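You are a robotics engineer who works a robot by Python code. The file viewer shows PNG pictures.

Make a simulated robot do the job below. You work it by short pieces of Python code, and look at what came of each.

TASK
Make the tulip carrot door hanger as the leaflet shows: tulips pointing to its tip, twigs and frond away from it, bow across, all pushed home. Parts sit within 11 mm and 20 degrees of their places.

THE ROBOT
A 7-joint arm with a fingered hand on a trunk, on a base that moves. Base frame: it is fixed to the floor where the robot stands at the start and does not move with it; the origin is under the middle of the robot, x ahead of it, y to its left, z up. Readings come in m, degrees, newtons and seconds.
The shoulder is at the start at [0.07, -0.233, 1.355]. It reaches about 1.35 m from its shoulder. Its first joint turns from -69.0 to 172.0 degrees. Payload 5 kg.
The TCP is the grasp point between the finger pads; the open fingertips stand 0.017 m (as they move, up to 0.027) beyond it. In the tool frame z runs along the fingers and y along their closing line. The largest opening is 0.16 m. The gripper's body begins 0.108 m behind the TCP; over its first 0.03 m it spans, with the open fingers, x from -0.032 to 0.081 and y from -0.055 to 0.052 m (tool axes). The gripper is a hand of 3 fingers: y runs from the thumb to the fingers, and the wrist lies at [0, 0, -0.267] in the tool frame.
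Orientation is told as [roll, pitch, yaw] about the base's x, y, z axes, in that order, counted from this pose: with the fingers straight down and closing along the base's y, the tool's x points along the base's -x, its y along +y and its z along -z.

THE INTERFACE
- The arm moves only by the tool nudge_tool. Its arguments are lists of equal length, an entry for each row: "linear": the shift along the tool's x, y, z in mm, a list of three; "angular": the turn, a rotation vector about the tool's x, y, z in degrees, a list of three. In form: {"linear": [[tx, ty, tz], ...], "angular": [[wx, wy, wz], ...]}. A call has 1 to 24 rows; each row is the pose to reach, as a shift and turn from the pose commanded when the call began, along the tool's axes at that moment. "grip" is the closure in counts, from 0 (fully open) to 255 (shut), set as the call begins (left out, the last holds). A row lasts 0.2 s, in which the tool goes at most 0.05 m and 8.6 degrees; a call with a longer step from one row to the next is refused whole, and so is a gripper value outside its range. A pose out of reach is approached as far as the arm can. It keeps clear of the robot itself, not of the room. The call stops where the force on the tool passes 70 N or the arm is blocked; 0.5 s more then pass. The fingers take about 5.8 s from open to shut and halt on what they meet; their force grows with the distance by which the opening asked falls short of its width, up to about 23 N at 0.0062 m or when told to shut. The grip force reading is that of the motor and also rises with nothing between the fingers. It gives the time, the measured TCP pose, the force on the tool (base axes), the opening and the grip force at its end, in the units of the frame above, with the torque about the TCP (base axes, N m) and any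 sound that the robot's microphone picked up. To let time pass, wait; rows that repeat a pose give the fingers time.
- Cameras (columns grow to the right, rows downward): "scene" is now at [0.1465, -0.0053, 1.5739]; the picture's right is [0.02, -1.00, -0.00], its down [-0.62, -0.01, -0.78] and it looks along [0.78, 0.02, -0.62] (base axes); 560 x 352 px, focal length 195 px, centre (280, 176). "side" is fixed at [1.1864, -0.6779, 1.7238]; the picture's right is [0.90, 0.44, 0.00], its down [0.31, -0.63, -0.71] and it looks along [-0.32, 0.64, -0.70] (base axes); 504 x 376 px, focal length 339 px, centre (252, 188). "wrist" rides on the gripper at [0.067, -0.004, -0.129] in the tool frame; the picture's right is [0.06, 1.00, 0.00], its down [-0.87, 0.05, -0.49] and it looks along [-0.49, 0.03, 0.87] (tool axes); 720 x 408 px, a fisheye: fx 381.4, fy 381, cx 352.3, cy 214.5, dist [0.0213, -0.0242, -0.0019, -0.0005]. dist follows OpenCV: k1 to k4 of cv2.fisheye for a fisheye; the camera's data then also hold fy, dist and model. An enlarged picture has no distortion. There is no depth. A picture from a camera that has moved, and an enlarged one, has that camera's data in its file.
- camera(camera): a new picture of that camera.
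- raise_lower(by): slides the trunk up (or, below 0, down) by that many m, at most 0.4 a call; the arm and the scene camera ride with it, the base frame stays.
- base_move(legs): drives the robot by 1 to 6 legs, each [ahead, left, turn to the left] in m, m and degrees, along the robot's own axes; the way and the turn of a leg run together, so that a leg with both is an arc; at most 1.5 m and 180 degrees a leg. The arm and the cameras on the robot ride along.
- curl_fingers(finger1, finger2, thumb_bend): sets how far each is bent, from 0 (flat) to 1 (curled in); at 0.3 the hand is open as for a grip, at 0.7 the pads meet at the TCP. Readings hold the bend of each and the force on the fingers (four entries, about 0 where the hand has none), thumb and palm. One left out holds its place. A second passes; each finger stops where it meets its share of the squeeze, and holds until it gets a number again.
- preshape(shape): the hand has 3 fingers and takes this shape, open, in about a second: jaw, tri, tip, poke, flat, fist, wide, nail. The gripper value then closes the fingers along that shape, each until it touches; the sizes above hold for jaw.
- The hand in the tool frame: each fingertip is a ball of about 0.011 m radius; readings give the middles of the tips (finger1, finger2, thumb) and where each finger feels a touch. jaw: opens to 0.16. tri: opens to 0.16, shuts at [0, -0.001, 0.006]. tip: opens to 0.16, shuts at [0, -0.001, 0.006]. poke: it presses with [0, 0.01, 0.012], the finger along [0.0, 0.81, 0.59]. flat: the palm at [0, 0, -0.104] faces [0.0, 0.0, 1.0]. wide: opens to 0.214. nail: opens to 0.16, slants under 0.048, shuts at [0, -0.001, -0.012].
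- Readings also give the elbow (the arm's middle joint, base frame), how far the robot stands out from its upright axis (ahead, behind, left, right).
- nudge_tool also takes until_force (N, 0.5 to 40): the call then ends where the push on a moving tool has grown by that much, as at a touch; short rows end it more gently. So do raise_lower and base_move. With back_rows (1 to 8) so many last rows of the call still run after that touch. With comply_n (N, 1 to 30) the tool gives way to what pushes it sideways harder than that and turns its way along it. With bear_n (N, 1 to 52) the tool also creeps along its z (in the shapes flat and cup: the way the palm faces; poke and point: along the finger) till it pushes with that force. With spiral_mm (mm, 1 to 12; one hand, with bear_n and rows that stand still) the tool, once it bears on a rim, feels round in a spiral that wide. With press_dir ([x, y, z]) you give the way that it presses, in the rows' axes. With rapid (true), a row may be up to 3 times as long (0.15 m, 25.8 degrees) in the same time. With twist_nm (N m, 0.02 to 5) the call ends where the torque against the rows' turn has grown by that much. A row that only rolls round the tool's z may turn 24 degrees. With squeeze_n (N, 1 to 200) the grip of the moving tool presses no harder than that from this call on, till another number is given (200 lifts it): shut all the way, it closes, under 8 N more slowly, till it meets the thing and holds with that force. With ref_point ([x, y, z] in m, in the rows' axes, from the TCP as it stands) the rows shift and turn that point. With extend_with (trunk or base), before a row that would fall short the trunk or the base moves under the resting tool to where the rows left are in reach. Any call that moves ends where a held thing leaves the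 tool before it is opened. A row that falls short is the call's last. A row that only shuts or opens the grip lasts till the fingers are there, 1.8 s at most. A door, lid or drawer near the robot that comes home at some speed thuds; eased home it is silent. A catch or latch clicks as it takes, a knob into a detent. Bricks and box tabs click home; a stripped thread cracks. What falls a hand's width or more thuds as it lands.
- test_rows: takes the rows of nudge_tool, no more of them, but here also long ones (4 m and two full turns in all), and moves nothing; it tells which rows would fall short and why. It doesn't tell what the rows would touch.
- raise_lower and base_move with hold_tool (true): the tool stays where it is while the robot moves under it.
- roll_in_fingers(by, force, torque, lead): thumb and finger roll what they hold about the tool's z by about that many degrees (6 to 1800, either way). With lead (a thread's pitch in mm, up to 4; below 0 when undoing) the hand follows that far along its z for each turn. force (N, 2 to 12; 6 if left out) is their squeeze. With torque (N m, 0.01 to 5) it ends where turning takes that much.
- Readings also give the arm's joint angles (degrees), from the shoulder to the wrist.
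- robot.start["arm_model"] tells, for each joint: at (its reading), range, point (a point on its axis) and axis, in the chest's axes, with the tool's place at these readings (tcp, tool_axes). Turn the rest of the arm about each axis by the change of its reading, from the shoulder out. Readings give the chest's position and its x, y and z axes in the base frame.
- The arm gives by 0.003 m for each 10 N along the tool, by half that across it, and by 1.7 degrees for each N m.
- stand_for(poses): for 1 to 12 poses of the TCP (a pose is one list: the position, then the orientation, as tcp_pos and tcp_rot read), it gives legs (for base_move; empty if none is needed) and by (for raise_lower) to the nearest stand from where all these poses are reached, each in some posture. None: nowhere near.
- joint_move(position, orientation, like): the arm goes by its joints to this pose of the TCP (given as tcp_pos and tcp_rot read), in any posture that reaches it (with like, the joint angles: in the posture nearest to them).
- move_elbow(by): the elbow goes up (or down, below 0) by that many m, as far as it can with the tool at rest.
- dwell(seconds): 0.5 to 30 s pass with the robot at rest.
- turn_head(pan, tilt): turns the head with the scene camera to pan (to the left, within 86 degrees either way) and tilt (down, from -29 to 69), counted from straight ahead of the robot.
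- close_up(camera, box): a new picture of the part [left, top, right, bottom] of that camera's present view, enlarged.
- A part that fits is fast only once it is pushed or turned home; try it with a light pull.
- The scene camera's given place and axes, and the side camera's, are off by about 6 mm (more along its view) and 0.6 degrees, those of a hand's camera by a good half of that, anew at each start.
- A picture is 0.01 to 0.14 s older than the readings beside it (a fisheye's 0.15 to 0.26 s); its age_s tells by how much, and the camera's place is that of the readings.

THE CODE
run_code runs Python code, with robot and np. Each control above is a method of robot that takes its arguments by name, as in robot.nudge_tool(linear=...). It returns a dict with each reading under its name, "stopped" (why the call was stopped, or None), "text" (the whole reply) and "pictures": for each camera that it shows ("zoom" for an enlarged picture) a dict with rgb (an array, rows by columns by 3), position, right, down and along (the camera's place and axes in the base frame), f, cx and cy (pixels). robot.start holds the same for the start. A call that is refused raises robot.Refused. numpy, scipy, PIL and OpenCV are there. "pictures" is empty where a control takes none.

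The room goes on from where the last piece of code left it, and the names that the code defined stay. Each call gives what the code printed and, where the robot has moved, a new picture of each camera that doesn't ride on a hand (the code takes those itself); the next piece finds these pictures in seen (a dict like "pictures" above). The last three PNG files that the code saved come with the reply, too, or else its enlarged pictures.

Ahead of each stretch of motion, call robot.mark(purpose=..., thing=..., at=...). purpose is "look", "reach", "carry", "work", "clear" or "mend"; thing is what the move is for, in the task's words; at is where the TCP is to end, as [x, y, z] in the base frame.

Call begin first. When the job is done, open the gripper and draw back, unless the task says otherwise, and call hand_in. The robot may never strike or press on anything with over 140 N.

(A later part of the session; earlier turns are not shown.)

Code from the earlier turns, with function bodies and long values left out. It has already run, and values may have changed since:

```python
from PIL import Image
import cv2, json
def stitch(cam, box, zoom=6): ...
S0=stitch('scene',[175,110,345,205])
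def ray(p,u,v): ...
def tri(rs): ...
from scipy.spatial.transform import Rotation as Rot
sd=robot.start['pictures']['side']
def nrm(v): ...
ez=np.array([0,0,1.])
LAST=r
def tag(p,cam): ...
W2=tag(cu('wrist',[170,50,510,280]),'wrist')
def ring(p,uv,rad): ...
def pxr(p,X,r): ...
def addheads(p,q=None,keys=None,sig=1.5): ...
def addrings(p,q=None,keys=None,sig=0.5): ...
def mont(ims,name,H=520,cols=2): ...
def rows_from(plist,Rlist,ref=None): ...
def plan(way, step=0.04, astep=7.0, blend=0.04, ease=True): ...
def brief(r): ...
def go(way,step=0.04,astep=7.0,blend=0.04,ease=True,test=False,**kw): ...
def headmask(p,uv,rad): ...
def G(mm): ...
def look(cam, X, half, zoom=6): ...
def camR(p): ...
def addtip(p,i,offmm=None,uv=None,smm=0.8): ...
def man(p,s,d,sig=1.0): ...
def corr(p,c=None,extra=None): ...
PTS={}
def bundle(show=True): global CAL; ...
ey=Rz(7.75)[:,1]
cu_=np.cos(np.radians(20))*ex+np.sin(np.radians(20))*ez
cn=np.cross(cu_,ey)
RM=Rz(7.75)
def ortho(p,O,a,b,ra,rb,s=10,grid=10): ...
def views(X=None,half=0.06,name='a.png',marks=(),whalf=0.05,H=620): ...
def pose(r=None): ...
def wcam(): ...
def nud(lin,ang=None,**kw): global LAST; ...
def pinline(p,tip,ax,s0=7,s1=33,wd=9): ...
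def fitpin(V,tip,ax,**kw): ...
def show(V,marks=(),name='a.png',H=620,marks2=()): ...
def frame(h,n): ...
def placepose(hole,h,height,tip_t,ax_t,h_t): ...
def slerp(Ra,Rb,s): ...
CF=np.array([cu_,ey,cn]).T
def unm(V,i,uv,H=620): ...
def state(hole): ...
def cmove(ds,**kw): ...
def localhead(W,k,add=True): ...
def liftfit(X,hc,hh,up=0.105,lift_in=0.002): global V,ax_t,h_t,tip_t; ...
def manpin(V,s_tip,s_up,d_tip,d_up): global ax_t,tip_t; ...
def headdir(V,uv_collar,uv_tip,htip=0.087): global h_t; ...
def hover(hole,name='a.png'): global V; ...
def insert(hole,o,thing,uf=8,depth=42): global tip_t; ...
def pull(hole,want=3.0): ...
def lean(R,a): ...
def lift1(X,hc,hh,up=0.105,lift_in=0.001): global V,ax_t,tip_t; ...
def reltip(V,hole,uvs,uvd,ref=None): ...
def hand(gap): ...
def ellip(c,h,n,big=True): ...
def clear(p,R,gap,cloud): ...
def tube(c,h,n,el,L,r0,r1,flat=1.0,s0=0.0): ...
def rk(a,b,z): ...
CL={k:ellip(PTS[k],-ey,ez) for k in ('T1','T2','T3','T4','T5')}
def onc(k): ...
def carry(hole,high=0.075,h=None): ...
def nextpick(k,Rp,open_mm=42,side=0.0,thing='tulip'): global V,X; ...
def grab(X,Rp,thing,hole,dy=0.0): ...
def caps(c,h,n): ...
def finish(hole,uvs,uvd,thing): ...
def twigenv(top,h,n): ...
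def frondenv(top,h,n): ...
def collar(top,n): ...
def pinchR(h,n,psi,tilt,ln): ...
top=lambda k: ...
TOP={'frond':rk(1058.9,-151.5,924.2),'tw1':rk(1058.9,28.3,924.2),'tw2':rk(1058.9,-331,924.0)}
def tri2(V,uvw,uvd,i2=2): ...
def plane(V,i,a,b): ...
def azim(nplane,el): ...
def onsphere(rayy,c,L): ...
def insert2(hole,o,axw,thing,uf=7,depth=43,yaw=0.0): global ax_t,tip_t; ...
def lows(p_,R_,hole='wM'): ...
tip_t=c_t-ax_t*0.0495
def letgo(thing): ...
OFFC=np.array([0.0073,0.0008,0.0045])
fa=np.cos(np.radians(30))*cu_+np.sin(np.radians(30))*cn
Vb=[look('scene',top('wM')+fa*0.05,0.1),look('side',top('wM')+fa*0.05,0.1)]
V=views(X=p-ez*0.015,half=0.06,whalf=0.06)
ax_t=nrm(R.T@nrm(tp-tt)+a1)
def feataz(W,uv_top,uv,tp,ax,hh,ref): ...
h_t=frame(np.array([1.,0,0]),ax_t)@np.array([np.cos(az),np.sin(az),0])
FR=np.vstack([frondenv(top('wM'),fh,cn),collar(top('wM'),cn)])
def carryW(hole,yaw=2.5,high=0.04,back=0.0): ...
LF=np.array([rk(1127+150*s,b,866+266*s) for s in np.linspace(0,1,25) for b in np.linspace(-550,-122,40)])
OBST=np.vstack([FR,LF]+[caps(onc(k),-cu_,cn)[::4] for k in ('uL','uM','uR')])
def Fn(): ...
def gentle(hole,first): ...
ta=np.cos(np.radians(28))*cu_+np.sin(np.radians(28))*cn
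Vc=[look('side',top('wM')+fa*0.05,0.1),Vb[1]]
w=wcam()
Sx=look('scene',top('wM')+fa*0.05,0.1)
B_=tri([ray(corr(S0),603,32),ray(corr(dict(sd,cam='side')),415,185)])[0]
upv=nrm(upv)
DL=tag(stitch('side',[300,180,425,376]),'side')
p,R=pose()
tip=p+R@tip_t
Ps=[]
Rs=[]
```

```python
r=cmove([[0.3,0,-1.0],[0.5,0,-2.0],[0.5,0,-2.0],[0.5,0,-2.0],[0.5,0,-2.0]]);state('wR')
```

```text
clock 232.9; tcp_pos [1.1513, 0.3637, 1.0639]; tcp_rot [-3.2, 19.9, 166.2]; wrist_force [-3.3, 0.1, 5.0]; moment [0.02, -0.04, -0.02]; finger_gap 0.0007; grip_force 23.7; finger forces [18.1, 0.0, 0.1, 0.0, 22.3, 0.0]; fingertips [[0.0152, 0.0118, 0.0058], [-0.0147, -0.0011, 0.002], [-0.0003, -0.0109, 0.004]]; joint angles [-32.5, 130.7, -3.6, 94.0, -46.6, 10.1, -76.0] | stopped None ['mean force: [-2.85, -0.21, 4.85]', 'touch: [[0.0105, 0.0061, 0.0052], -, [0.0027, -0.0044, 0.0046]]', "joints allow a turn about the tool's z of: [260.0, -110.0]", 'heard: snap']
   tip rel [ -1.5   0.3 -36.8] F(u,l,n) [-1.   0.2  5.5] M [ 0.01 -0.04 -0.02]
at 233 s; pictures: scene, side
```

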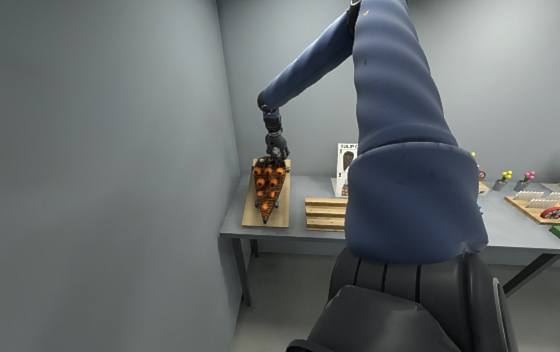

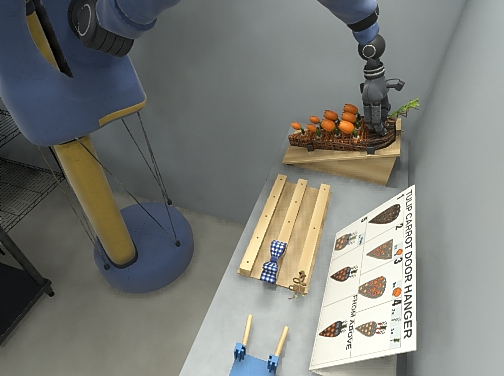

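```python
def Fn(): return (CF.T@(np.array(LAST['mean force'])*0.8+np.array(LAST['wrist_force'])*0.2))[2]
def gentle(hole,first,lim=-0.6,n=5):
    r=cmove([[0,0,first/2]]+[[0,0,first]]*4);state(hole);print('   >>>',round(Fn(),2))
    for i in range(n):
        if 'pop' in r['text'] or Fn()<lim: break
        d=float(np.clip((Fn()-lim+0.3)/3.0,0.3,0.6))
        r=cmove([[0,0,d]]*4);state(hole);print('   >>>',d,round(Fn(),2))
    return 'pop' not in r['text']
print(gentle('wR',2.2))
```

```text
clock 234.0; tcp_pos [1.1512, 0.3637, 1.0642]; tcp_rot [-3.2, 19.8, 166.2]; wrist_force [-2.7, -0.5, 1.2]; moment [0.04, 0.0, 0.0]; finger_gap 0.0007; grip_force 22.9; finger forces [17.5, 0.0, 0.1, 0.0, 21.7, 0.0]; fingertips [[0.0152, 0.0118, 0.0058], [-0.0147, -0.0011, 0.002], [-0.0003, -0.0109, 0.004]]; joint angles [-32.4, 130.7, -3.6, 94.1, -46.7, 10.2, -76.0] | stopped None ['mean force: [-3.13, -0.04, 0.86]', 'touch: [[0.0111, 0.0058, 0.0061], -, [0.003, -0.0044, 0.004]]', "joints allow a turn about the tool's z of: [260.0, -110.0]"]
   tip rel [ -1.6   0.3 -36.5] F(u,l,n) [-2.6  0.4  1.9] M [ 0.04 -0.01 -0.01]
   >>> 1.91
clock 235.0; tcp_pos [1.1518, 0.3637, 1.0647]; tcp_rot [-3.2, 19.9, 166.2]; wrist_force [-0.8, -0.2, 1.7]; moment [0.04, -0.02, -0.03]; finger_gap 0.0006; grip_force 22.7; finger forces [17.5, 0.0, 0.0, 0.0, 21.4, 0.0]; fingertips [[0.0152, 0.0118, 0.0058], [-0.0147, -0.0011, 0.002], [-0.0003, -0.0109, 0.004]]; joint angles [-32.3, 130.7, -3.7, 94.1, -46.7, 10.2, -76.0] | stopped None ['mean force: [-0.82, 0.05, 1.11]', 'touch: [[0.0109, 0.006, 0.0049], -, [0.0034, -0.0044, 0.0047]]', "joints allow a turn about the tool's z of: [260.0, -110.0]"]
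   tip rel [ -0.9   0.5 -36.5] F(u,l,n) [-0.4  0.2  1.3] M [ 0.02 -0.03 -0.04]
   >>> 0.6 1.43
clock 235.9; tcp_pos [1.1516, 0.3629, 1.0653]; tcp_rot [-3.2, 19.9, 166.2]; wrist_force [-0.1, -0.8, 0.7]; moment [0.02, 0.0, -0.01]; finger_gap 0.0006; grip_force 22.6; finger forces [17.6, 0.0, 0.0, 0.1, 21.3, 0.0]; fingertips [[0.0152, 0.0118, 0.0058], [-0.0147, -0.0011, 0.002], [-0.0003, -0.0109, 0.004]]; joint angles [-32.2, 130.8, -3.7, 94.2, -46.7, 10.2, -76.0] | stopped None ['mean force: [-0.4, 0.26, 0.46]', 'touch: [[0.0107, 0.0054, 0.0068], -, [0.0034, -0.0042, 0.0036]]', "joints allow a turn about the tool's z of: [260.0, -110.0]", 'heard: pop']
   tip rel [ -1.6  -0.3 -35.3] F(u,l,n) [-0.2  0.3  0.6] M [ 0.02 -0.   -0.02]
   >>> 0.6 0.59
False
at 236 s; pictures: scene, side
```

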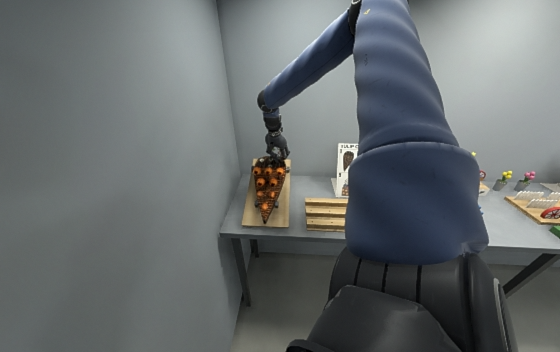

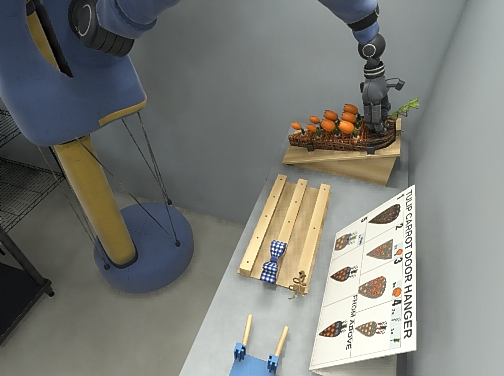

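```python
robot.mark(purpose='mend',thing='twig',at=(pose()[0]+cn*0.05).tolist())
r=cmove([[0,0,3],[0,0,8],[0,0,12],[0,0,14]],squeeze_n=9);hover('wR')
```

```text
clock 237.1; tcp_pos [1.1475, 0.3623, 1.0788]; tcp_rot [-3.2, 19.8, 166.2]; wrist_force [-1.0, 1.3, 0.0]; moment [0.02, 0.03, -0.01]; finger_gap 0.0; grip_force 9.3; finger forces [8.0, 0.0, 0.0, 0.1, 9.2, 0.1]; fingertips [[0.0152, 0.0118, 0.0058], [-0.0147, 0.0017, 0.0019], [-0.0005, -0.0128, 0.0051]]; joint angles [-30.6, 131.1, -4.1, 95.0, -47.4, 10.6, -76.0] | stopped None ['touch: [[0.0114, 0.0059, 0.0062], -, [0.004, -0.0046, 0.0048]]', "joints allow a turn about the tool's z of: [260.0, -110.0]"]
   tip rel [ -1.2  -0.  -21.9] F(u,l,n) [-0.8  1.4  0.3] M [ 0.02  0.03 -0.02]
at 237 s; pictures: scene, side, a.png
```

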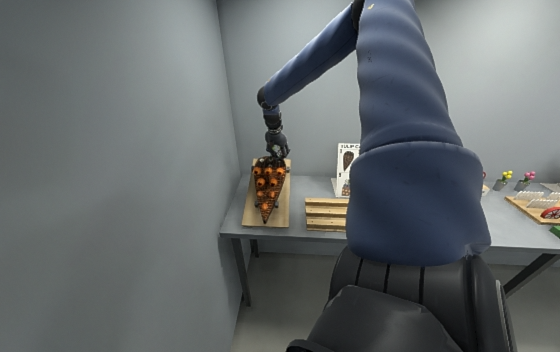

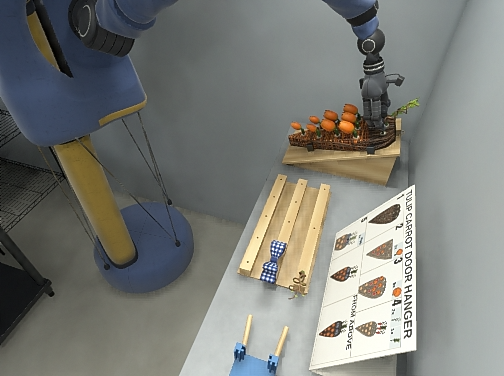

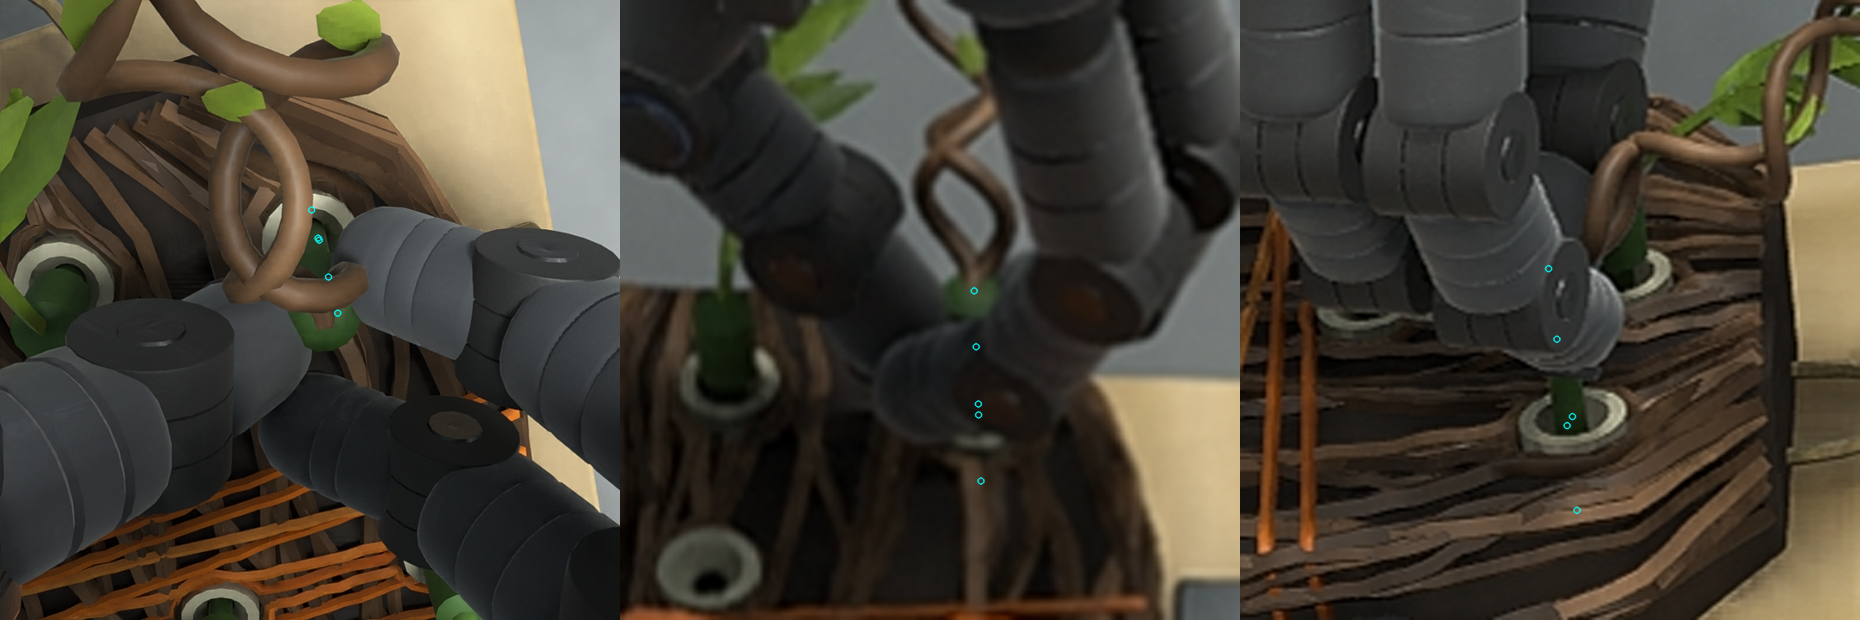

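```python
r=cmove([[0.3,0,5],[0.6,0,15],[1,0,26],[1.2,0,33],[1.2,0,35]]);hover('wR')
```

```text
clock 238.4; tcp_pos [1.1369, 0.3609, 1.1107]; tcp_rot [-3.3, 19.8, 165.6]; wrist_force [0.3, 0.3, 0.4]; moment [-0.01, -0.02, -0.02]; finger_gap 0.0; grip_force 8.2; finger forces [7.8, 0.0, 0.1, 0.1, 8.2, 0.0]; fingertips [[0.0152, 0.0118, 0.0058], [-0.0147, 0.0017, 0.0019], [0.0007, -0.0133, 0.0054]]; joint angles [-27.2, 132.2, -4.8, 96.4, -49.4, 12.1, -75.4] | stopped None ['touch: [[0.0111, 0.0058, 0.0059], -, [0.0051, -0.0052, 0.0053]]', "joints allow a turn about the tool's z of: [260.0, -100.0]"]
   tip rel [ 0.1 -0.3 13. ] F(u,l,n) [0.5 0.3 0.3] M [-0.02 -0.02 -0.01]
at 238 s; pictures: scene, side, a.png
```

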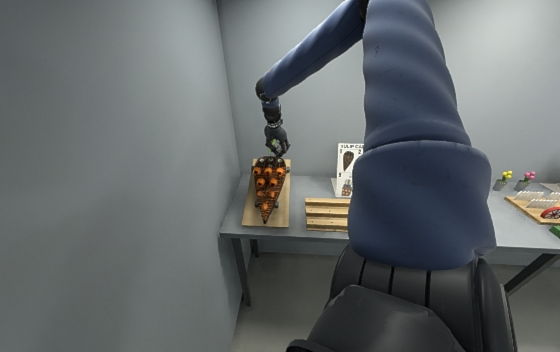

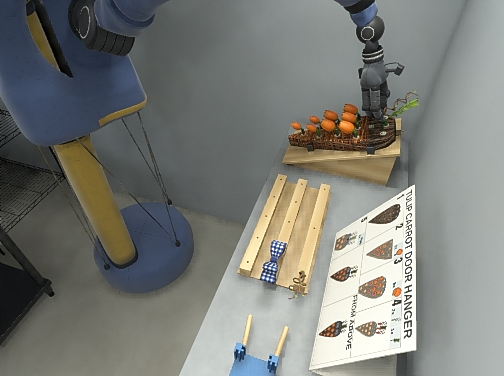

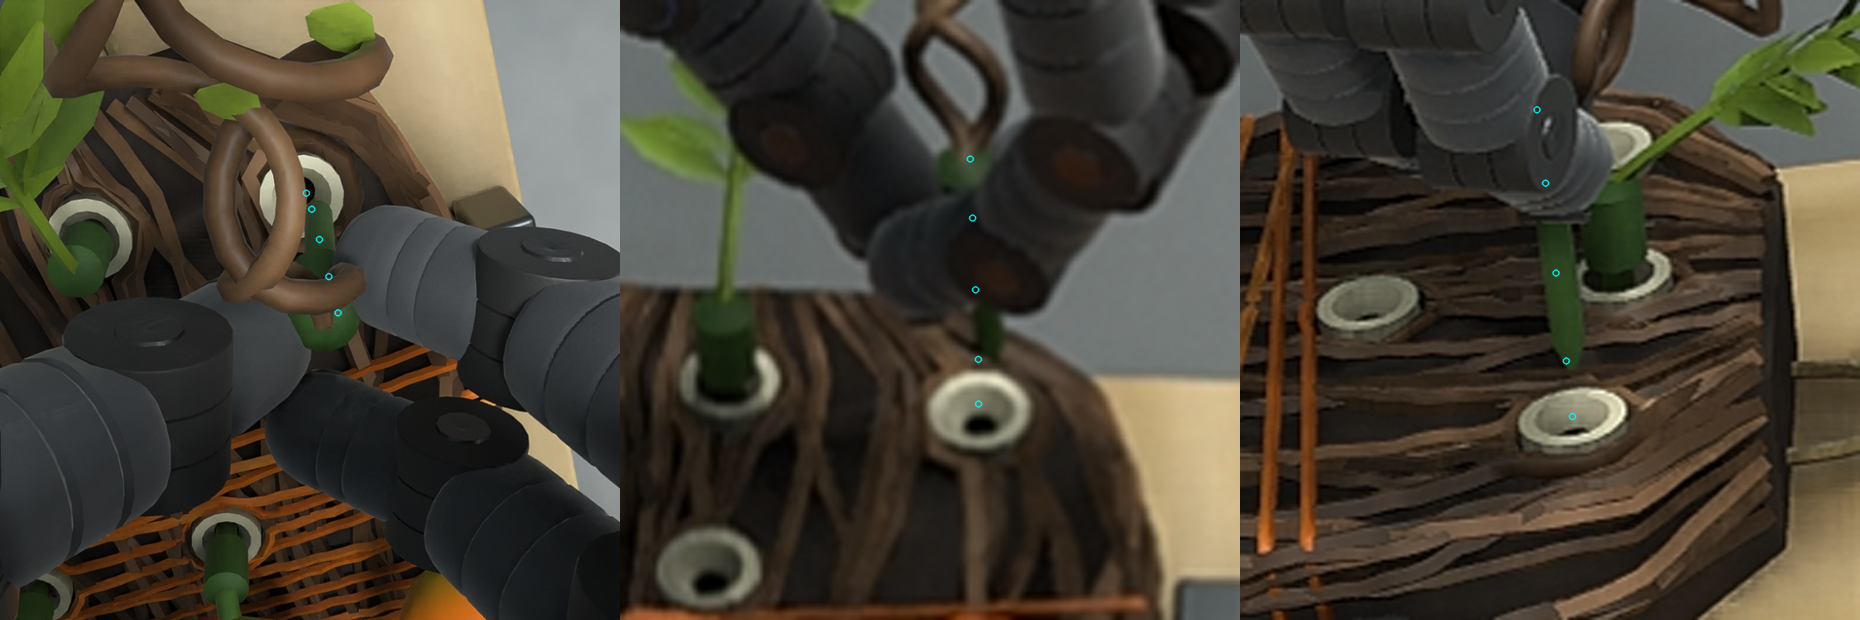

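```python
p,R=pose()
o=reltip(V,'wR',(992,367),(1570,369))
axw=nrm(np.cross(plane(V,1,(992,367),(964,165)),plane(V,2,(1570,369),(1554,230))));axw*=np.sign(axw[2]);print(CF.T@axw,CF.T@R@ax_t)
ns=np.array([plane(V,0,(326,319),(316,208)),plane(V,1,(992,367),(964,165)),plane(V,2,(1570,369),(1554,230))])
axw=np.linalg.svd(ns)[2][-1];axw*=np.sign(axw[2]);print(CF.T@axw,ns@axw)
tp=PTS['wR']+CF@o/1000+axw*0.0565
az=feataz(V[0],unm(V,0,(326,319)),unm(V,0,(227,100)),tp,axw,0.024,cu_)[0]-1.5;print('azimuth',az)
assert np.degrees(np.arccos(axw@cn))<7 and np.abs(o[:2]).max()<5 and abs(az)<8
sn,s=insert2('wR',o,axw,'twig',uf=5,depth=43,yaw=0.5-az)
hover('wR')
```

```text
tip rel [ 0.7 -2.4 12.1] [0.4, 0.4]
[-0.0037  0.0679  0.9977] [0.0028 0.0013 1.    ]
[-0.0049  0.063   0.998 ] [-0.005   0.0047 -0.0018]
azimuth -1.0103673230898327
turn [3.6 0.3 1.5]
clock 242.1; tcp_pos [1.152, 0.3629, 1.0638]; tcp_rot [-5.8, 18.5, 167.5]; wrist_force [-0.9, -1.5, 1.4]; moment [-0.01, 0.01, -0.04]; finger_gap 0.0; grip_force 8.8; finger forces [8.4, 0.0, 0.0, 0.0, 8.5, 0.0]; fingertips [[0.0152, 0.0118, 0.0058], [-0.0147, 0.0017, 0.0019], [-0.0001, -0.0112, 0.0043]]; joint angles [-29.9, 128.7, -4.8, 94.8, -44.6, 10.0, -78.7] | stopped stopped in row 16: the force on the tool changed by as much as was asked; the commanded pose now lies on the row's line, as far along as the tool got ['touch: [[0.0106, 0.006, 0.0059], -, [0.0039, -0.005, 0.0045]]', "joints allow a turn about the tool's z of: [260.0, -100.0]", "stopped in row 16: the force on the tool changed by as much as was asked; the commanded pose now lies on the row's line, as far along as the tool got"]
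   tip rel [ -0.7   1.2 -38.3] F(u,l,n) [-0.5 -1.4  1.7] M [-0.02  0.01 -0.03]
   tip rel [ -0.7   1.2 -38.3] F(u,l,n) [-0.5 -1.4  1.7] M [-0.02  0.01 -0.03]
at 242 s; pictures: scene, side, a.png
```

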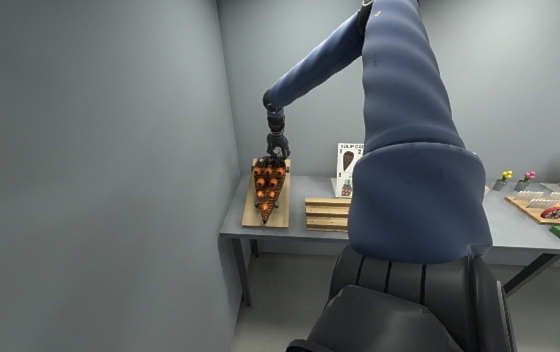

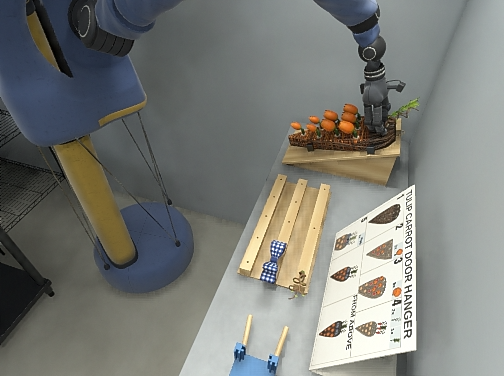

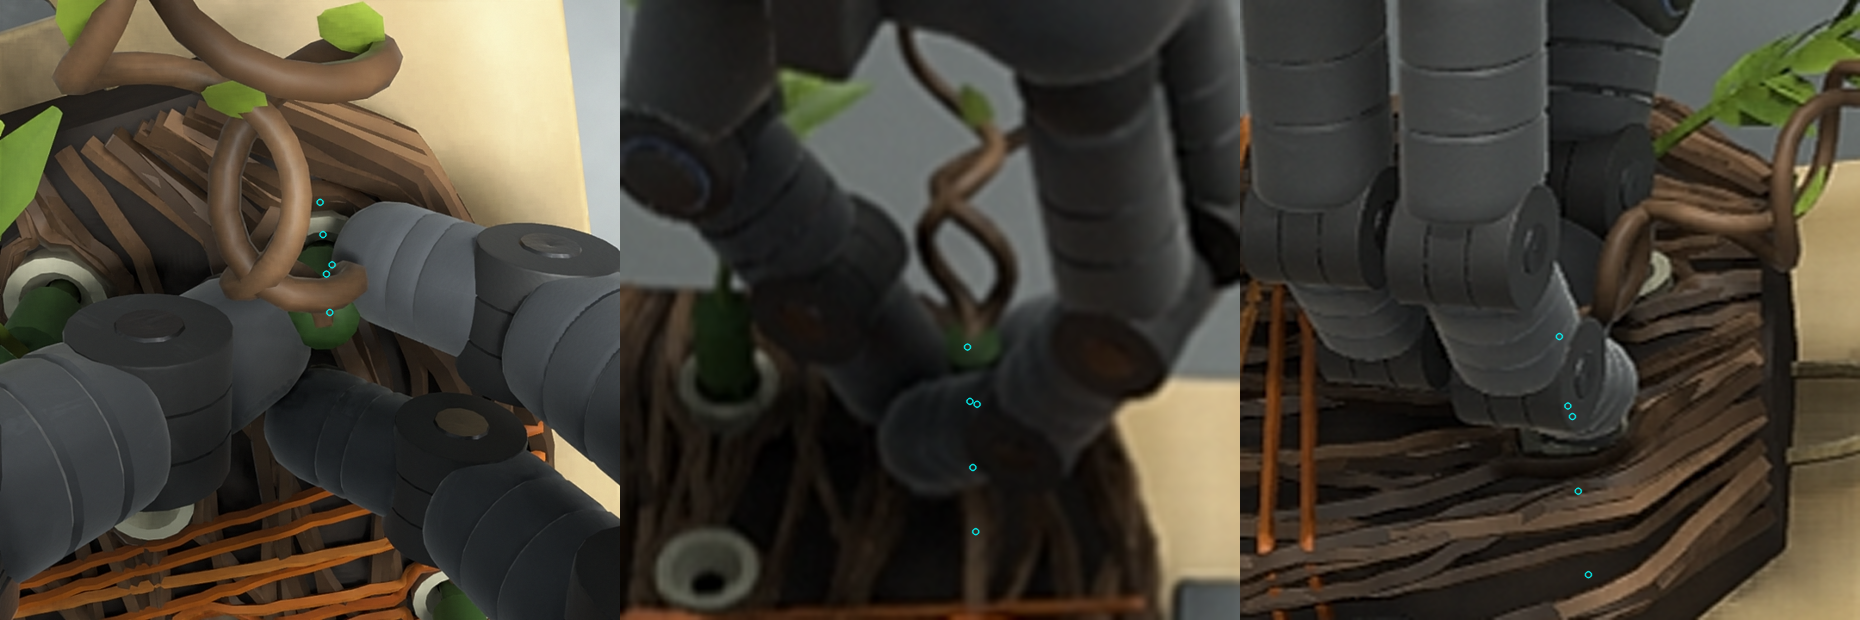

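```python
print(pose())
state('wR')
```

```text
(array([1.1523, 0.3631, 1.0637]), array([[ 0.9257, -0.1833,  0.3308],
       [-0.2046, -0.9784,  0.0303],
       [ 0.3181, -0.0957, -0.9432]]))
   tip rel [ -0.7   1.2 -38.3] F(u,l,n) [-0.5 -1.4  1.7] M [-0.02  0.01 -0.03]
at 242 s; pictures: none, as the robot has not moved
```

```python
p,R=pose()
robot.mark(purpose='work',thing='twig',at=(p-cn*0.002).tolist())
r=cmove([[0,0.4,-1],[0,0.8,-2]]+[[0,0.8,-2]]*3);state('wR');print(r['text'])
```

```text
clock 243.1; tcp_pos [1.1522, 0.3625, 1.0635]; tcp_rot [-5.9, 18.6, 167.5]; wrist_force [-1.9, -2.7, 5.5]; moment [-0.04, -0.02, -0.06]; finger_gap 0.0; grip_force 9.6; finger forces [9.9, 0.1, 0.0, 0.0, 8.2, 0.1]; fingertips [[0.0152, 0.0118, 0.0058], [-0.0155, 0.0019, 0.0045], [-0.0001, -0.0112, 0.0043]]; joint angles [-30.1, 128.7, -4.7, 94.7, -44.6, 9.9, -78.7] | stopped None ['mean force: [-2.37, -2.84, 4.38]', 'touch: [[0.0107, 0.006, 0.0056], -, [0.0035, -0.0039, 0.0055]]', "joints allow a turn about the tool's z of: [260.0, -100.0]", 'heard: snap']
   tip rel [ -0.6   0.9 -38.7] F(u,l,n) [-1.1 -2.5  5.1] M [-0.06 -0.01 -0.04]
clock: 243.1
tcp_pos: [1.1522, 0.3625, 1.0635]
tcp_rot: [-5.9, 18.6, 167.5]
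wrist_force: [-1.9, -2.7, 5.5]
mean force: [-2.37, -2.84, 4.38]
moment: [-0.04, -0.02, -0.06]
finger_gap: 0.0
grip_force: 9.6
shape: tip
bend: [0.69, 0.73, 0.7]
finger forces: [9.9, 0.1, 0.0, 0.0, 8.2, 0.1]
fingertips: [[0.0152, 0.0118, 0.0058], [-0.0155, 0.0019, 0.0045], [-0.0001, -0.0112, 0.0043]]
touch: [[0.0107, 0.006, 0.0056], -, [0.0035, -0.0039, 0.0055]]
joint angles: [-30.1, 128.7, -4.7, 94.7, -44.6, 9.9, -78.7]
elbow: [0.8273, 0.0477, 1.6363]
joints allow a turn about the tool's z of: [260.0, -100.0]
trunk travel left (down, up): [-0.745, 0.195]
robot x, y, heading: [0.1028, 0.1054, 63.1]
stands out: [0.768, 0.28, 0.28, 0.861]
chest position: [0.1099, 0.1036, 1.3548]
chest axes: [[0.4515, 0.8923, -0.0027], [-0.8923, 0.4515, 0.0056], [0.0062, -0.0002, 1.0]]
head pan, tilt: [-52.1, 33.0]
heard: snap
at 243 s; pictures: scene, side
```

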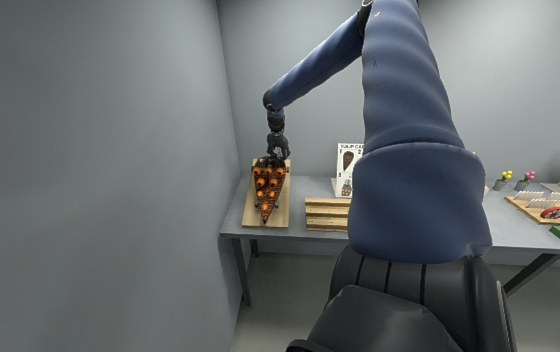

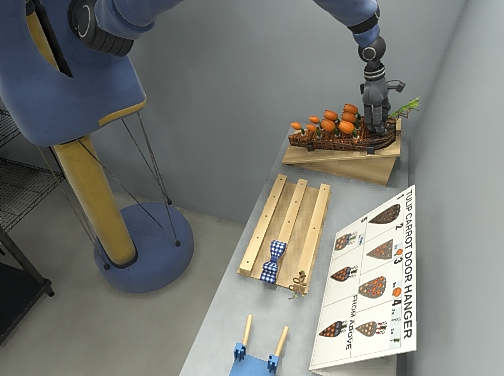

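```python
r=cmove([[0,-0.5,0.3],[0,-1.0,0.6]]+[[0,-1.0,0.6]]*3,squeeze_n=1.5);state('wR');print(Fn())
```

```text
clock 244.2; tcp_pos [1.1538, 0.3627, 1.0638]; tcp_rot [-5.9, 18.6, 167.6]; wrist_force [-2.1, -1.0, 3.3]; moment [0.03, -0.01, 0.0]; finger_gap 0.001; grip_force 2.0; finger forces [3.6, 0.0, 0.1, 0.1, 3.1, 0.1]; fingertips [[0.015, 0.013, 0.0072], [-0.0148, 0.0065, 0.0054], [-0.0005, -0.0139, 0.0052]]; joint angles [-29.9, 128.7, -4.8, 94.7, -44.5, 9.9, -78.8] | stopped None ['mean force: [-1.91, -1.17, 2.56]', 'touch: [[0.0108, 0.0057, 0.006], -, [0.0048, -0.0055, 0.0045]]', "joints allow a turn about the tool's z of: [260.0, -100.0]"]
   tip rel [  0.4   0.2 -38.7] F(u,l,n) [-1.1 -0.9  3.1] M [ 0.03 -0.01 -0.01]
3.25725150295707
at 244 s; pictures: scene, side
```

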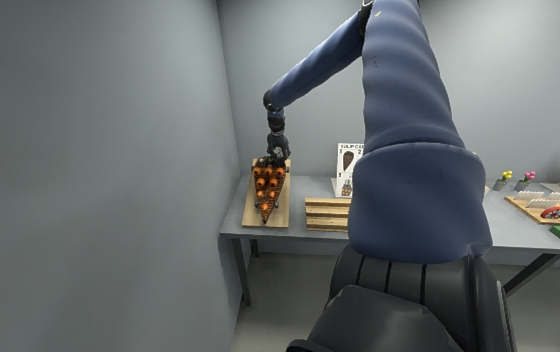

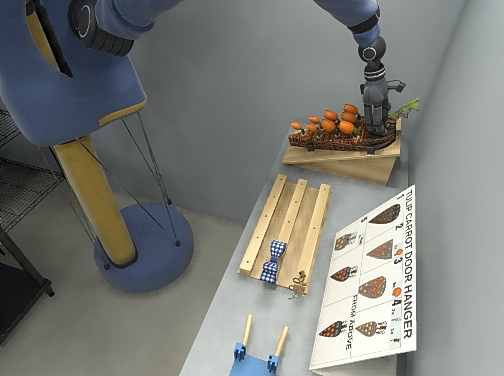

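```python
r=cmove([[0,0,0.4],[0,0,0.8]]+[[0,0,1.2]]*4);state('wR');print(Fn())
```

```text
clock 245.5; tcp_pos [1.1535, 0.3626, 1.0642]; tcp_rot [-5.8, 18.5, 167.6]; wrist_force [-0.5, -0.4, 0.5]; moment [-0.03, 0.01, 0.01]; finger_gap 0.0005; grip_force 1.5; finger forces [3.2, 0.0, 0.0, 0.0, 2.6, 0.1]; fingertips [[0.015, 0.013, 0.0072], [-0.0151, 0.0098, 0.0056], [-0.0005, -0.0139, 0.0052]]; joint angles [-29.8, 128.7, -4.9, 94.8, -44.6, 9.9, -78.8] | stopped None ['mean force: [-0.12, -0.34, 1.09]', 'touch: [[0.0116, 0.0064, 0.006], -, [0.0047, -0.0053, 0.0046]]', "joints allow a turn about the tool's z of: [260.0, -100.0]"]
   tip rel [  0.1   0.1 -38.2] F(u,l,n) [ 0.2 -0.3  1.1] M [-0.02  0.01  0.02]
0.9960397128110315
at 246 s; pictures: scene, side
```

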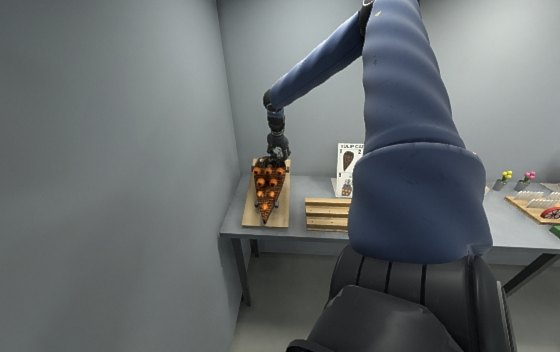

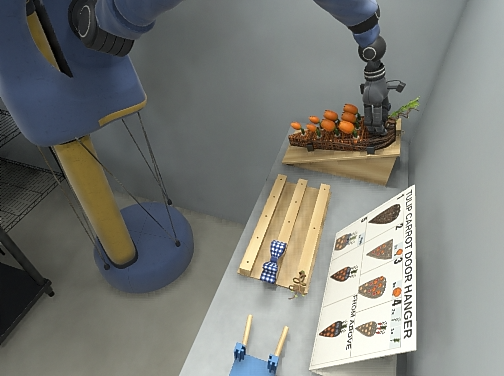

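```python
r=cmove([[0,0,0.35],[0,0,0.7]]+[[0,0,1.0]]*4);state('wR');print(Fn())
```

```text
clock 246.8; tcp_pos [1.1535, 0.3627, 1.0642]; tcp_rot [-5.8, 18.5, 167.6]; wrist_force [-0.1, -1.3, 0.5]; moment [-0.04, -0.02, 0.02]; finger_gap 0.0005; grip_force 1.5; finger forces [3.3, 0.0, 0.1, 0.0, 2.5, 0.0]; fingertips [[0.015, 0.013, 0.0072], [-0.0151, 0.0098, 0.0056], [-0.0005, -0.0139, 0.0052]]; joint angles [-29.8, 128.7, -4.9, 94.8, -44.6, 9.9, -78.8] | stopped None ['mean force: [-0.46, -1.2, 0.94]', 'touch: [[0.0105, 0.0057, 0.0056], -, [0.0048, -0.005, 0.0052]]', "joints allow a turn about the tool's z of: [260.0, -100.0]"]
   tip rel [  0.1   0.2 -38.2] F(u,l,n) [-0.3 -1.1  1.1] M [-0.03 -0.01  0.03]
0.9883783143407945
at 247 s; pictures: scene, side
```

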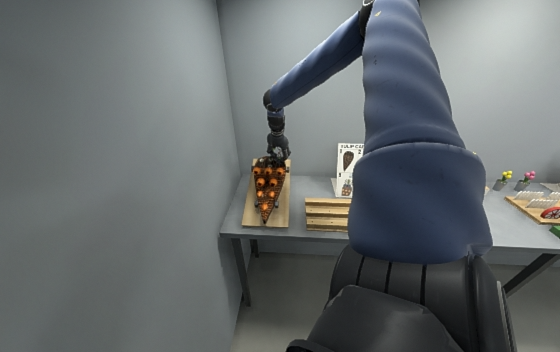

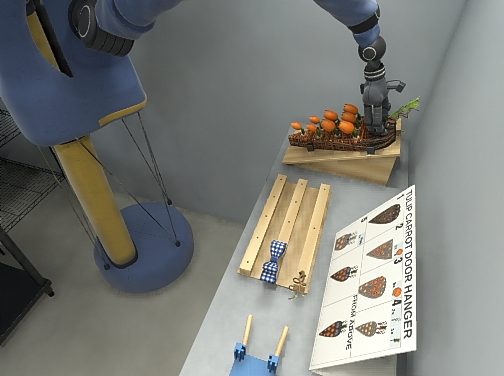

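```python
r=cmove([[0,0,0.3],[0,0,0.6]]+[[0,0,0.9]]*4);state('wR');print(Fn())
```

```text
clock 248.1; tcp_pos [1.1535, 0.362, 1.0659]; tcp_rot [-5.8, 18.5, 167.6]; wrist_force [1.1, -1.0, -1.2]; moment [-0.02, 0.03, -0.01]; finger_gap 0.0004; grip_force 1.3; finger forces [2.8, 0.0, 0.0, 0.0, 2.2, 0.0]; fingertips [[0.015, 0.013, 0.0072], [-0.0151, 0.0098, 0.0056], [-0.0005, -0.0139, 0.0052]]; joint angles [-29.7, 128.7, -4.9, 94.9, -44.6, 10.0, -78.8] | stopped None ['mean force: [0.57, -0.38, -1.21]', 'touch: [[0.011, 0.0066, 0.0069], -, [0.0063, -0.0049, 0.0058]]', "joints allow a turn about the tool's z of: [260.0, -100.0]"]
   tip rel [  0.6   0.1 -37.4] F(u,l,n) [ 0.1 -0.5 -1.3] M [-0.02  0.03 -0.  ]
-1.3409970927802348
at 248 s; pictures: scene, side
```

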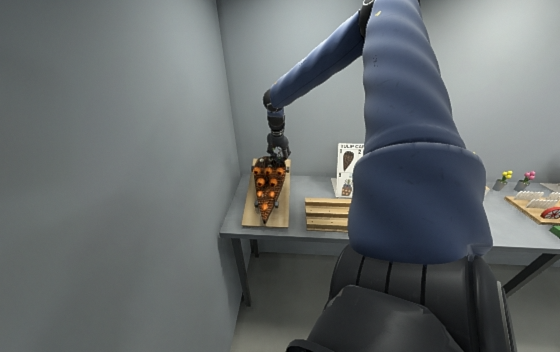

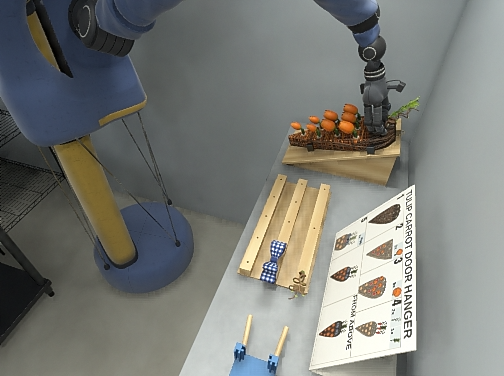

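```python
p,R=pose()
robot.mark(purpose='clear',thing='twig',at=(p+cn*0.04-R[:,0]*0.016).tolist())
r=cmove([[0,0,0]],grip=G(16));print(LAST['finger forces'],LAST['finger_gap'])
if 'pop' not in r['text'] and max(LAST['finger forces'])<0.8:
    p,R=pose()
    r=go([(p+cn*0.012-R[:,0]*0.003,R),(p+cn*0.04-R[:,0]*0.016,R)],step=0.014,blend=0,ease=False,squeeze_n=200)
V=views(X=PTS['wR']+cn*0.03,half=0.09,whalf=0.09)
```

```text
clock 249.4; tcp_pos [1.1528, 0.3613, 1.0653]; tcp_rot [-5.8, 18.5, 167.6]; wrist_force [-0.3, -0.3, -1.1]; moment [0.05, -0.01, -0.02]; finger_gap 0.0167; grip_force 0.0; finger forces [0.0, 0.0, 0.1, 0.0, 0.0, 0.0]; fingertips [[0.0156, 0.0185, 0.0062], [-0.0146, 0.0181, 0.0058], [0.0004, -0.0201, 0.0051]]; joint angles [-29.6, 128.7, -4.9, 95.0, -44.7, 9.9, -78.8] | stopped None ['mean force: [0.14, -0.19, -0.21]', "joints allow a turn about the tool's z of: [260.0, -100.0]"]
[0.0, 0.0, 0.1, 0.0, 0.0, 0.0] 0.0167
clock 250.7; tcp_pos [1.125, 0.3648, 1.0978]; tcp_rot [-5.9, 18.6, 167.5]; wrist_force [0.4, 0.1, 0.0]; moment [-0.02, 0.01, 0.04]; finger_gap 0.0166; grip_force 0.1; finger forces [0.0, 0.1, 0.0, 0.1, 0.0, 0.0]; fingertips [[0.0156, 0.0185, 0.0062], [-0.0146, 0.0181, 0.0058], [0.0004, -0.0201, 0.0051]]; joint angles [-25.3, 129.9, -5.6, 98.9, -46.8, 9.9, -77.0] | stopped None ["joints allow a turn about the tool's z of: [260.0, -100.0]"]
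   err mm [ 0.2  1.3 -0.4] deg [ 0.1 -0.1  0. ]
at 251 s; pictures: scene, side, a.png
```

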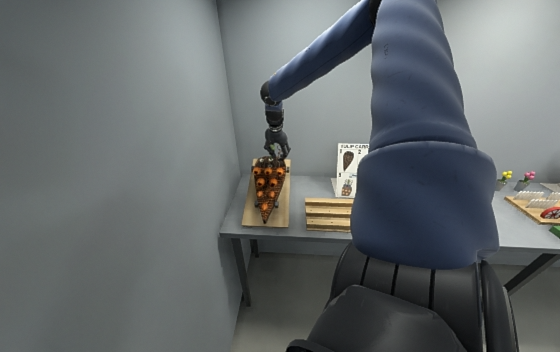

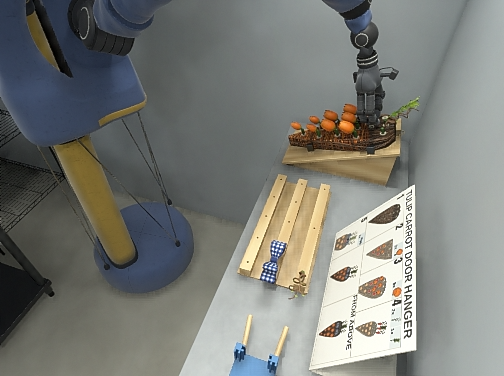

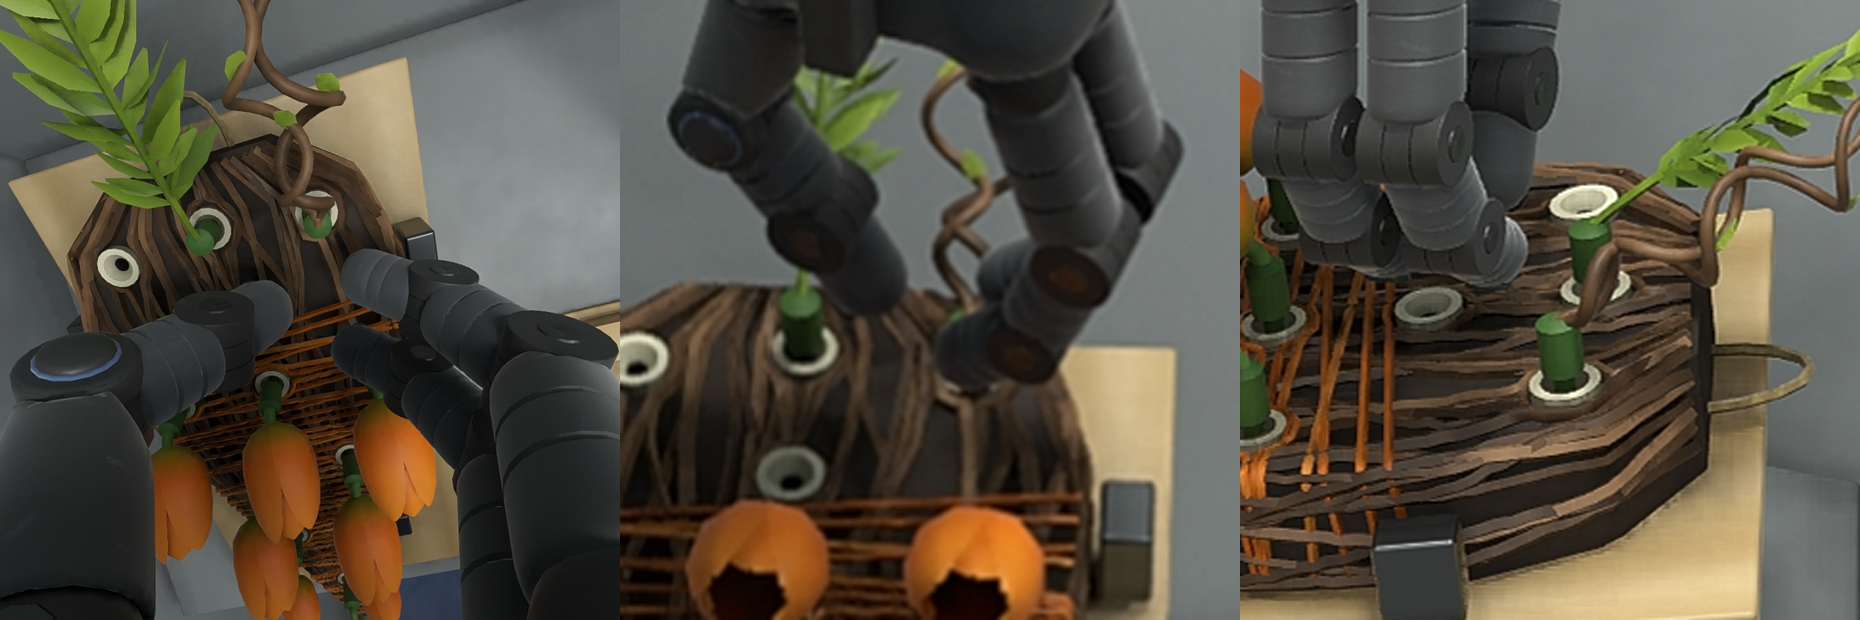

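```python
x=tri2(V,(284,118),(972,162),i2=1);t_=tri2(V,(318,222),(1558,322))
print('leaf rel',(CF.T@(x-t_)*1000).round(1),'top rel',(CF.T@(t_-PTS['wR'])*1000).round(1))
print(feataz(V[0],unm(V,0,(318,222)),unm(V,0,(284,118)),top('wR'),cn,0.024,cu_))
p,R=pose()
Rp=pinchR(-ey,ez,14,-2,1);g=TOP['tw2']-ez*0.004-Rp@OFFC
a1=p+cn*0.035-cu_*0.02-ey*0.02
a3=g+ez*0.10+ey*0.02
mid=(a1+a3)/2;mid[2]=1.09
way=[(a1,R),(mid,slerp(R,Rp,0.55)),(a3,Rp),(g+ez*0.028,Rp)]
go(way,test=True)
TW1=np.vstack([twigenv(top('wR'),cu_,cn),collar(top('wR'),cn)])
lin,ang=plan(way)
for l,a in zip(lin,ang):
    pk=p+R@np.array(l)/1000;Rk=R@Rot.from_rotvec(np.radians(a)).as_matrix()
    print((RM.T@pk*1000).round(0),clear(pk,Rk,20,OBST),clear(pk,Rk,20,TW1),clear(pk,Rk,20,CL['bow']),clear(pk,Rk,20,CL['tw2']))
print('at grasp',clear(g,Rp,20,CL['bow']),clear(g,Rp,20,LF),clear(g,Rp,3,CL['bow']))
```

```text
[1227.6  201.1 1103.1] [1.3, 1.3]
[1197.8  201.5 1066.3] [0.5, 0.5]
leaf rel [40.7 -0.4 24.4] top rel [-0.5  2.3 18.9]
(np.float64(1.1945030887076498), array([41.1,  0.9, 24. ]))
18 every row is in reach
fingertips at the last pose, as now bent (base frame): [[1.076, -0.192, 0.945], [1.08, -0.162, 0.946], [1.116, -0.181, 0.947]]
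[1152.  203. 1107.] 31.7 37.4 462.0 517.7
[1137.  183. 1116.] 32.8 50.6 446.9 502.6
[1127.  151. 1118.] 46.8 63.9 419.2 474.1
[1121.  115. 1113.] 64.8 82.8 384.8 439.2
[1116.   80. 1109.] 87.8 107.3 350.6 405.2
[1111.   44. 1104.] 117.3 130.2 317.3 372.0
[1106.    8. 1099.] 150.8 159.7 285.1 339.8
[1101.  -28. 1094.] 143.3 193.9 254.0 307.8
[1096.  -65. 1087.] 121.1 231.5 222.7 273.1
[1090. -103. 1078.] 106.0 271.4 189.3 237.3
[1085. -141. 1068.] 103.1 313.0 156.1 200.9
[1079. -178. 1058.] 102.9 355.9 122.9 166.0
[1074. -216. 1048.] 102.3 399.7 92.4 133.4
[1068. -254. 1038.] 100.9 444.1 69.4 104.4
[1064. -288. 1024.] 97.5 478.6 56.7 75.9
[1062. -310.  997.] 86.4 501.1 38.4 44.5
[1061. -320.  968.] 72.2 509.9 20.3 19.3
[1061. -324.  953.] 64.5 513.9 15.2 9.0
at grasp 4.0 50.9 7.9
at 251 s; pictures: scene, side
```

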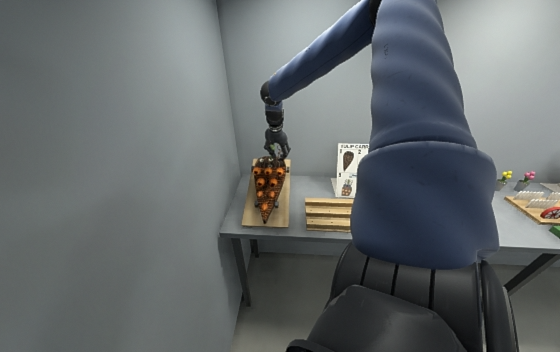

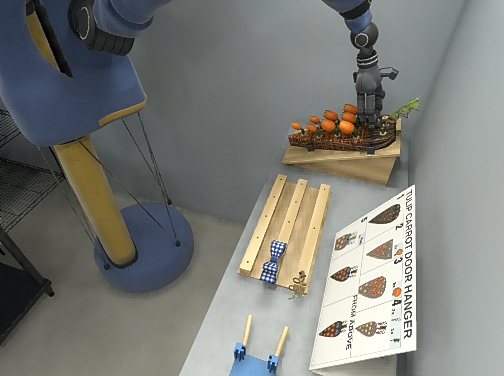

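```python
print(tip_t,ax_t,h_t)
pq,Rq=placepose('wL',cu_,-0.0375,tip_t,ax_t,h_t)
print([clear(pq,Rq,gp,FR) for gp in (0,5,16)],[clear(pq,Rq,gp,OBST) for gp in (0,5,16)],lows(pq,Rq,'wL'))
TIP1=(tip_t.copy(),ax_t.copy(),np.array(h_t).copy())
robot.mark(purpose='reach',thing='twig',at=g.tolist())
go(way,grip=G(20))
V=views(X=TOP['tw2'],half=0.09,whalf=0.07,marks=[TOP['tw2']])
```

```text
[0.0085 0.0003 0.0572] [-0.0071  0.0157 -0.9999] [ 0.9328 -0.3602 -0.0151]
[10.9, 10.0, 8.0] [10.9, 10.0, 8.0] [3.2, 3.5, 3.9]
clock 255.3; tcp_pos [1.0966, -0.1777, 0.9506]; tcp_rot [-0.9, -2.2, 84.1]; wrist_force [0.8, -0.5, -0.4]; moment [0.01, 0.02, -0.03]; finger_gap 0.0201; grip_force 0.0; finger forces [0.1, 0.1, 0.0, 0.0, 0.1, 0.0]; fingertips [[0.0149, 0.0223, 0.0062], [-0.0151, 0.0203, 0.006], [0.0, -0.0221, 0.0055]]; joint angles [30.5, 120.2, -79.8, 92.1, -41.1, 24.3, -34.7] | stopped None ["joints allow a turn about the tool's z of: [220.0, -190.0]"]
   err mm [ 1.  -0.3 -2.3] deg [0.2 0.1 0.3]
at 255 s; pictures: scene, side, a.png
```

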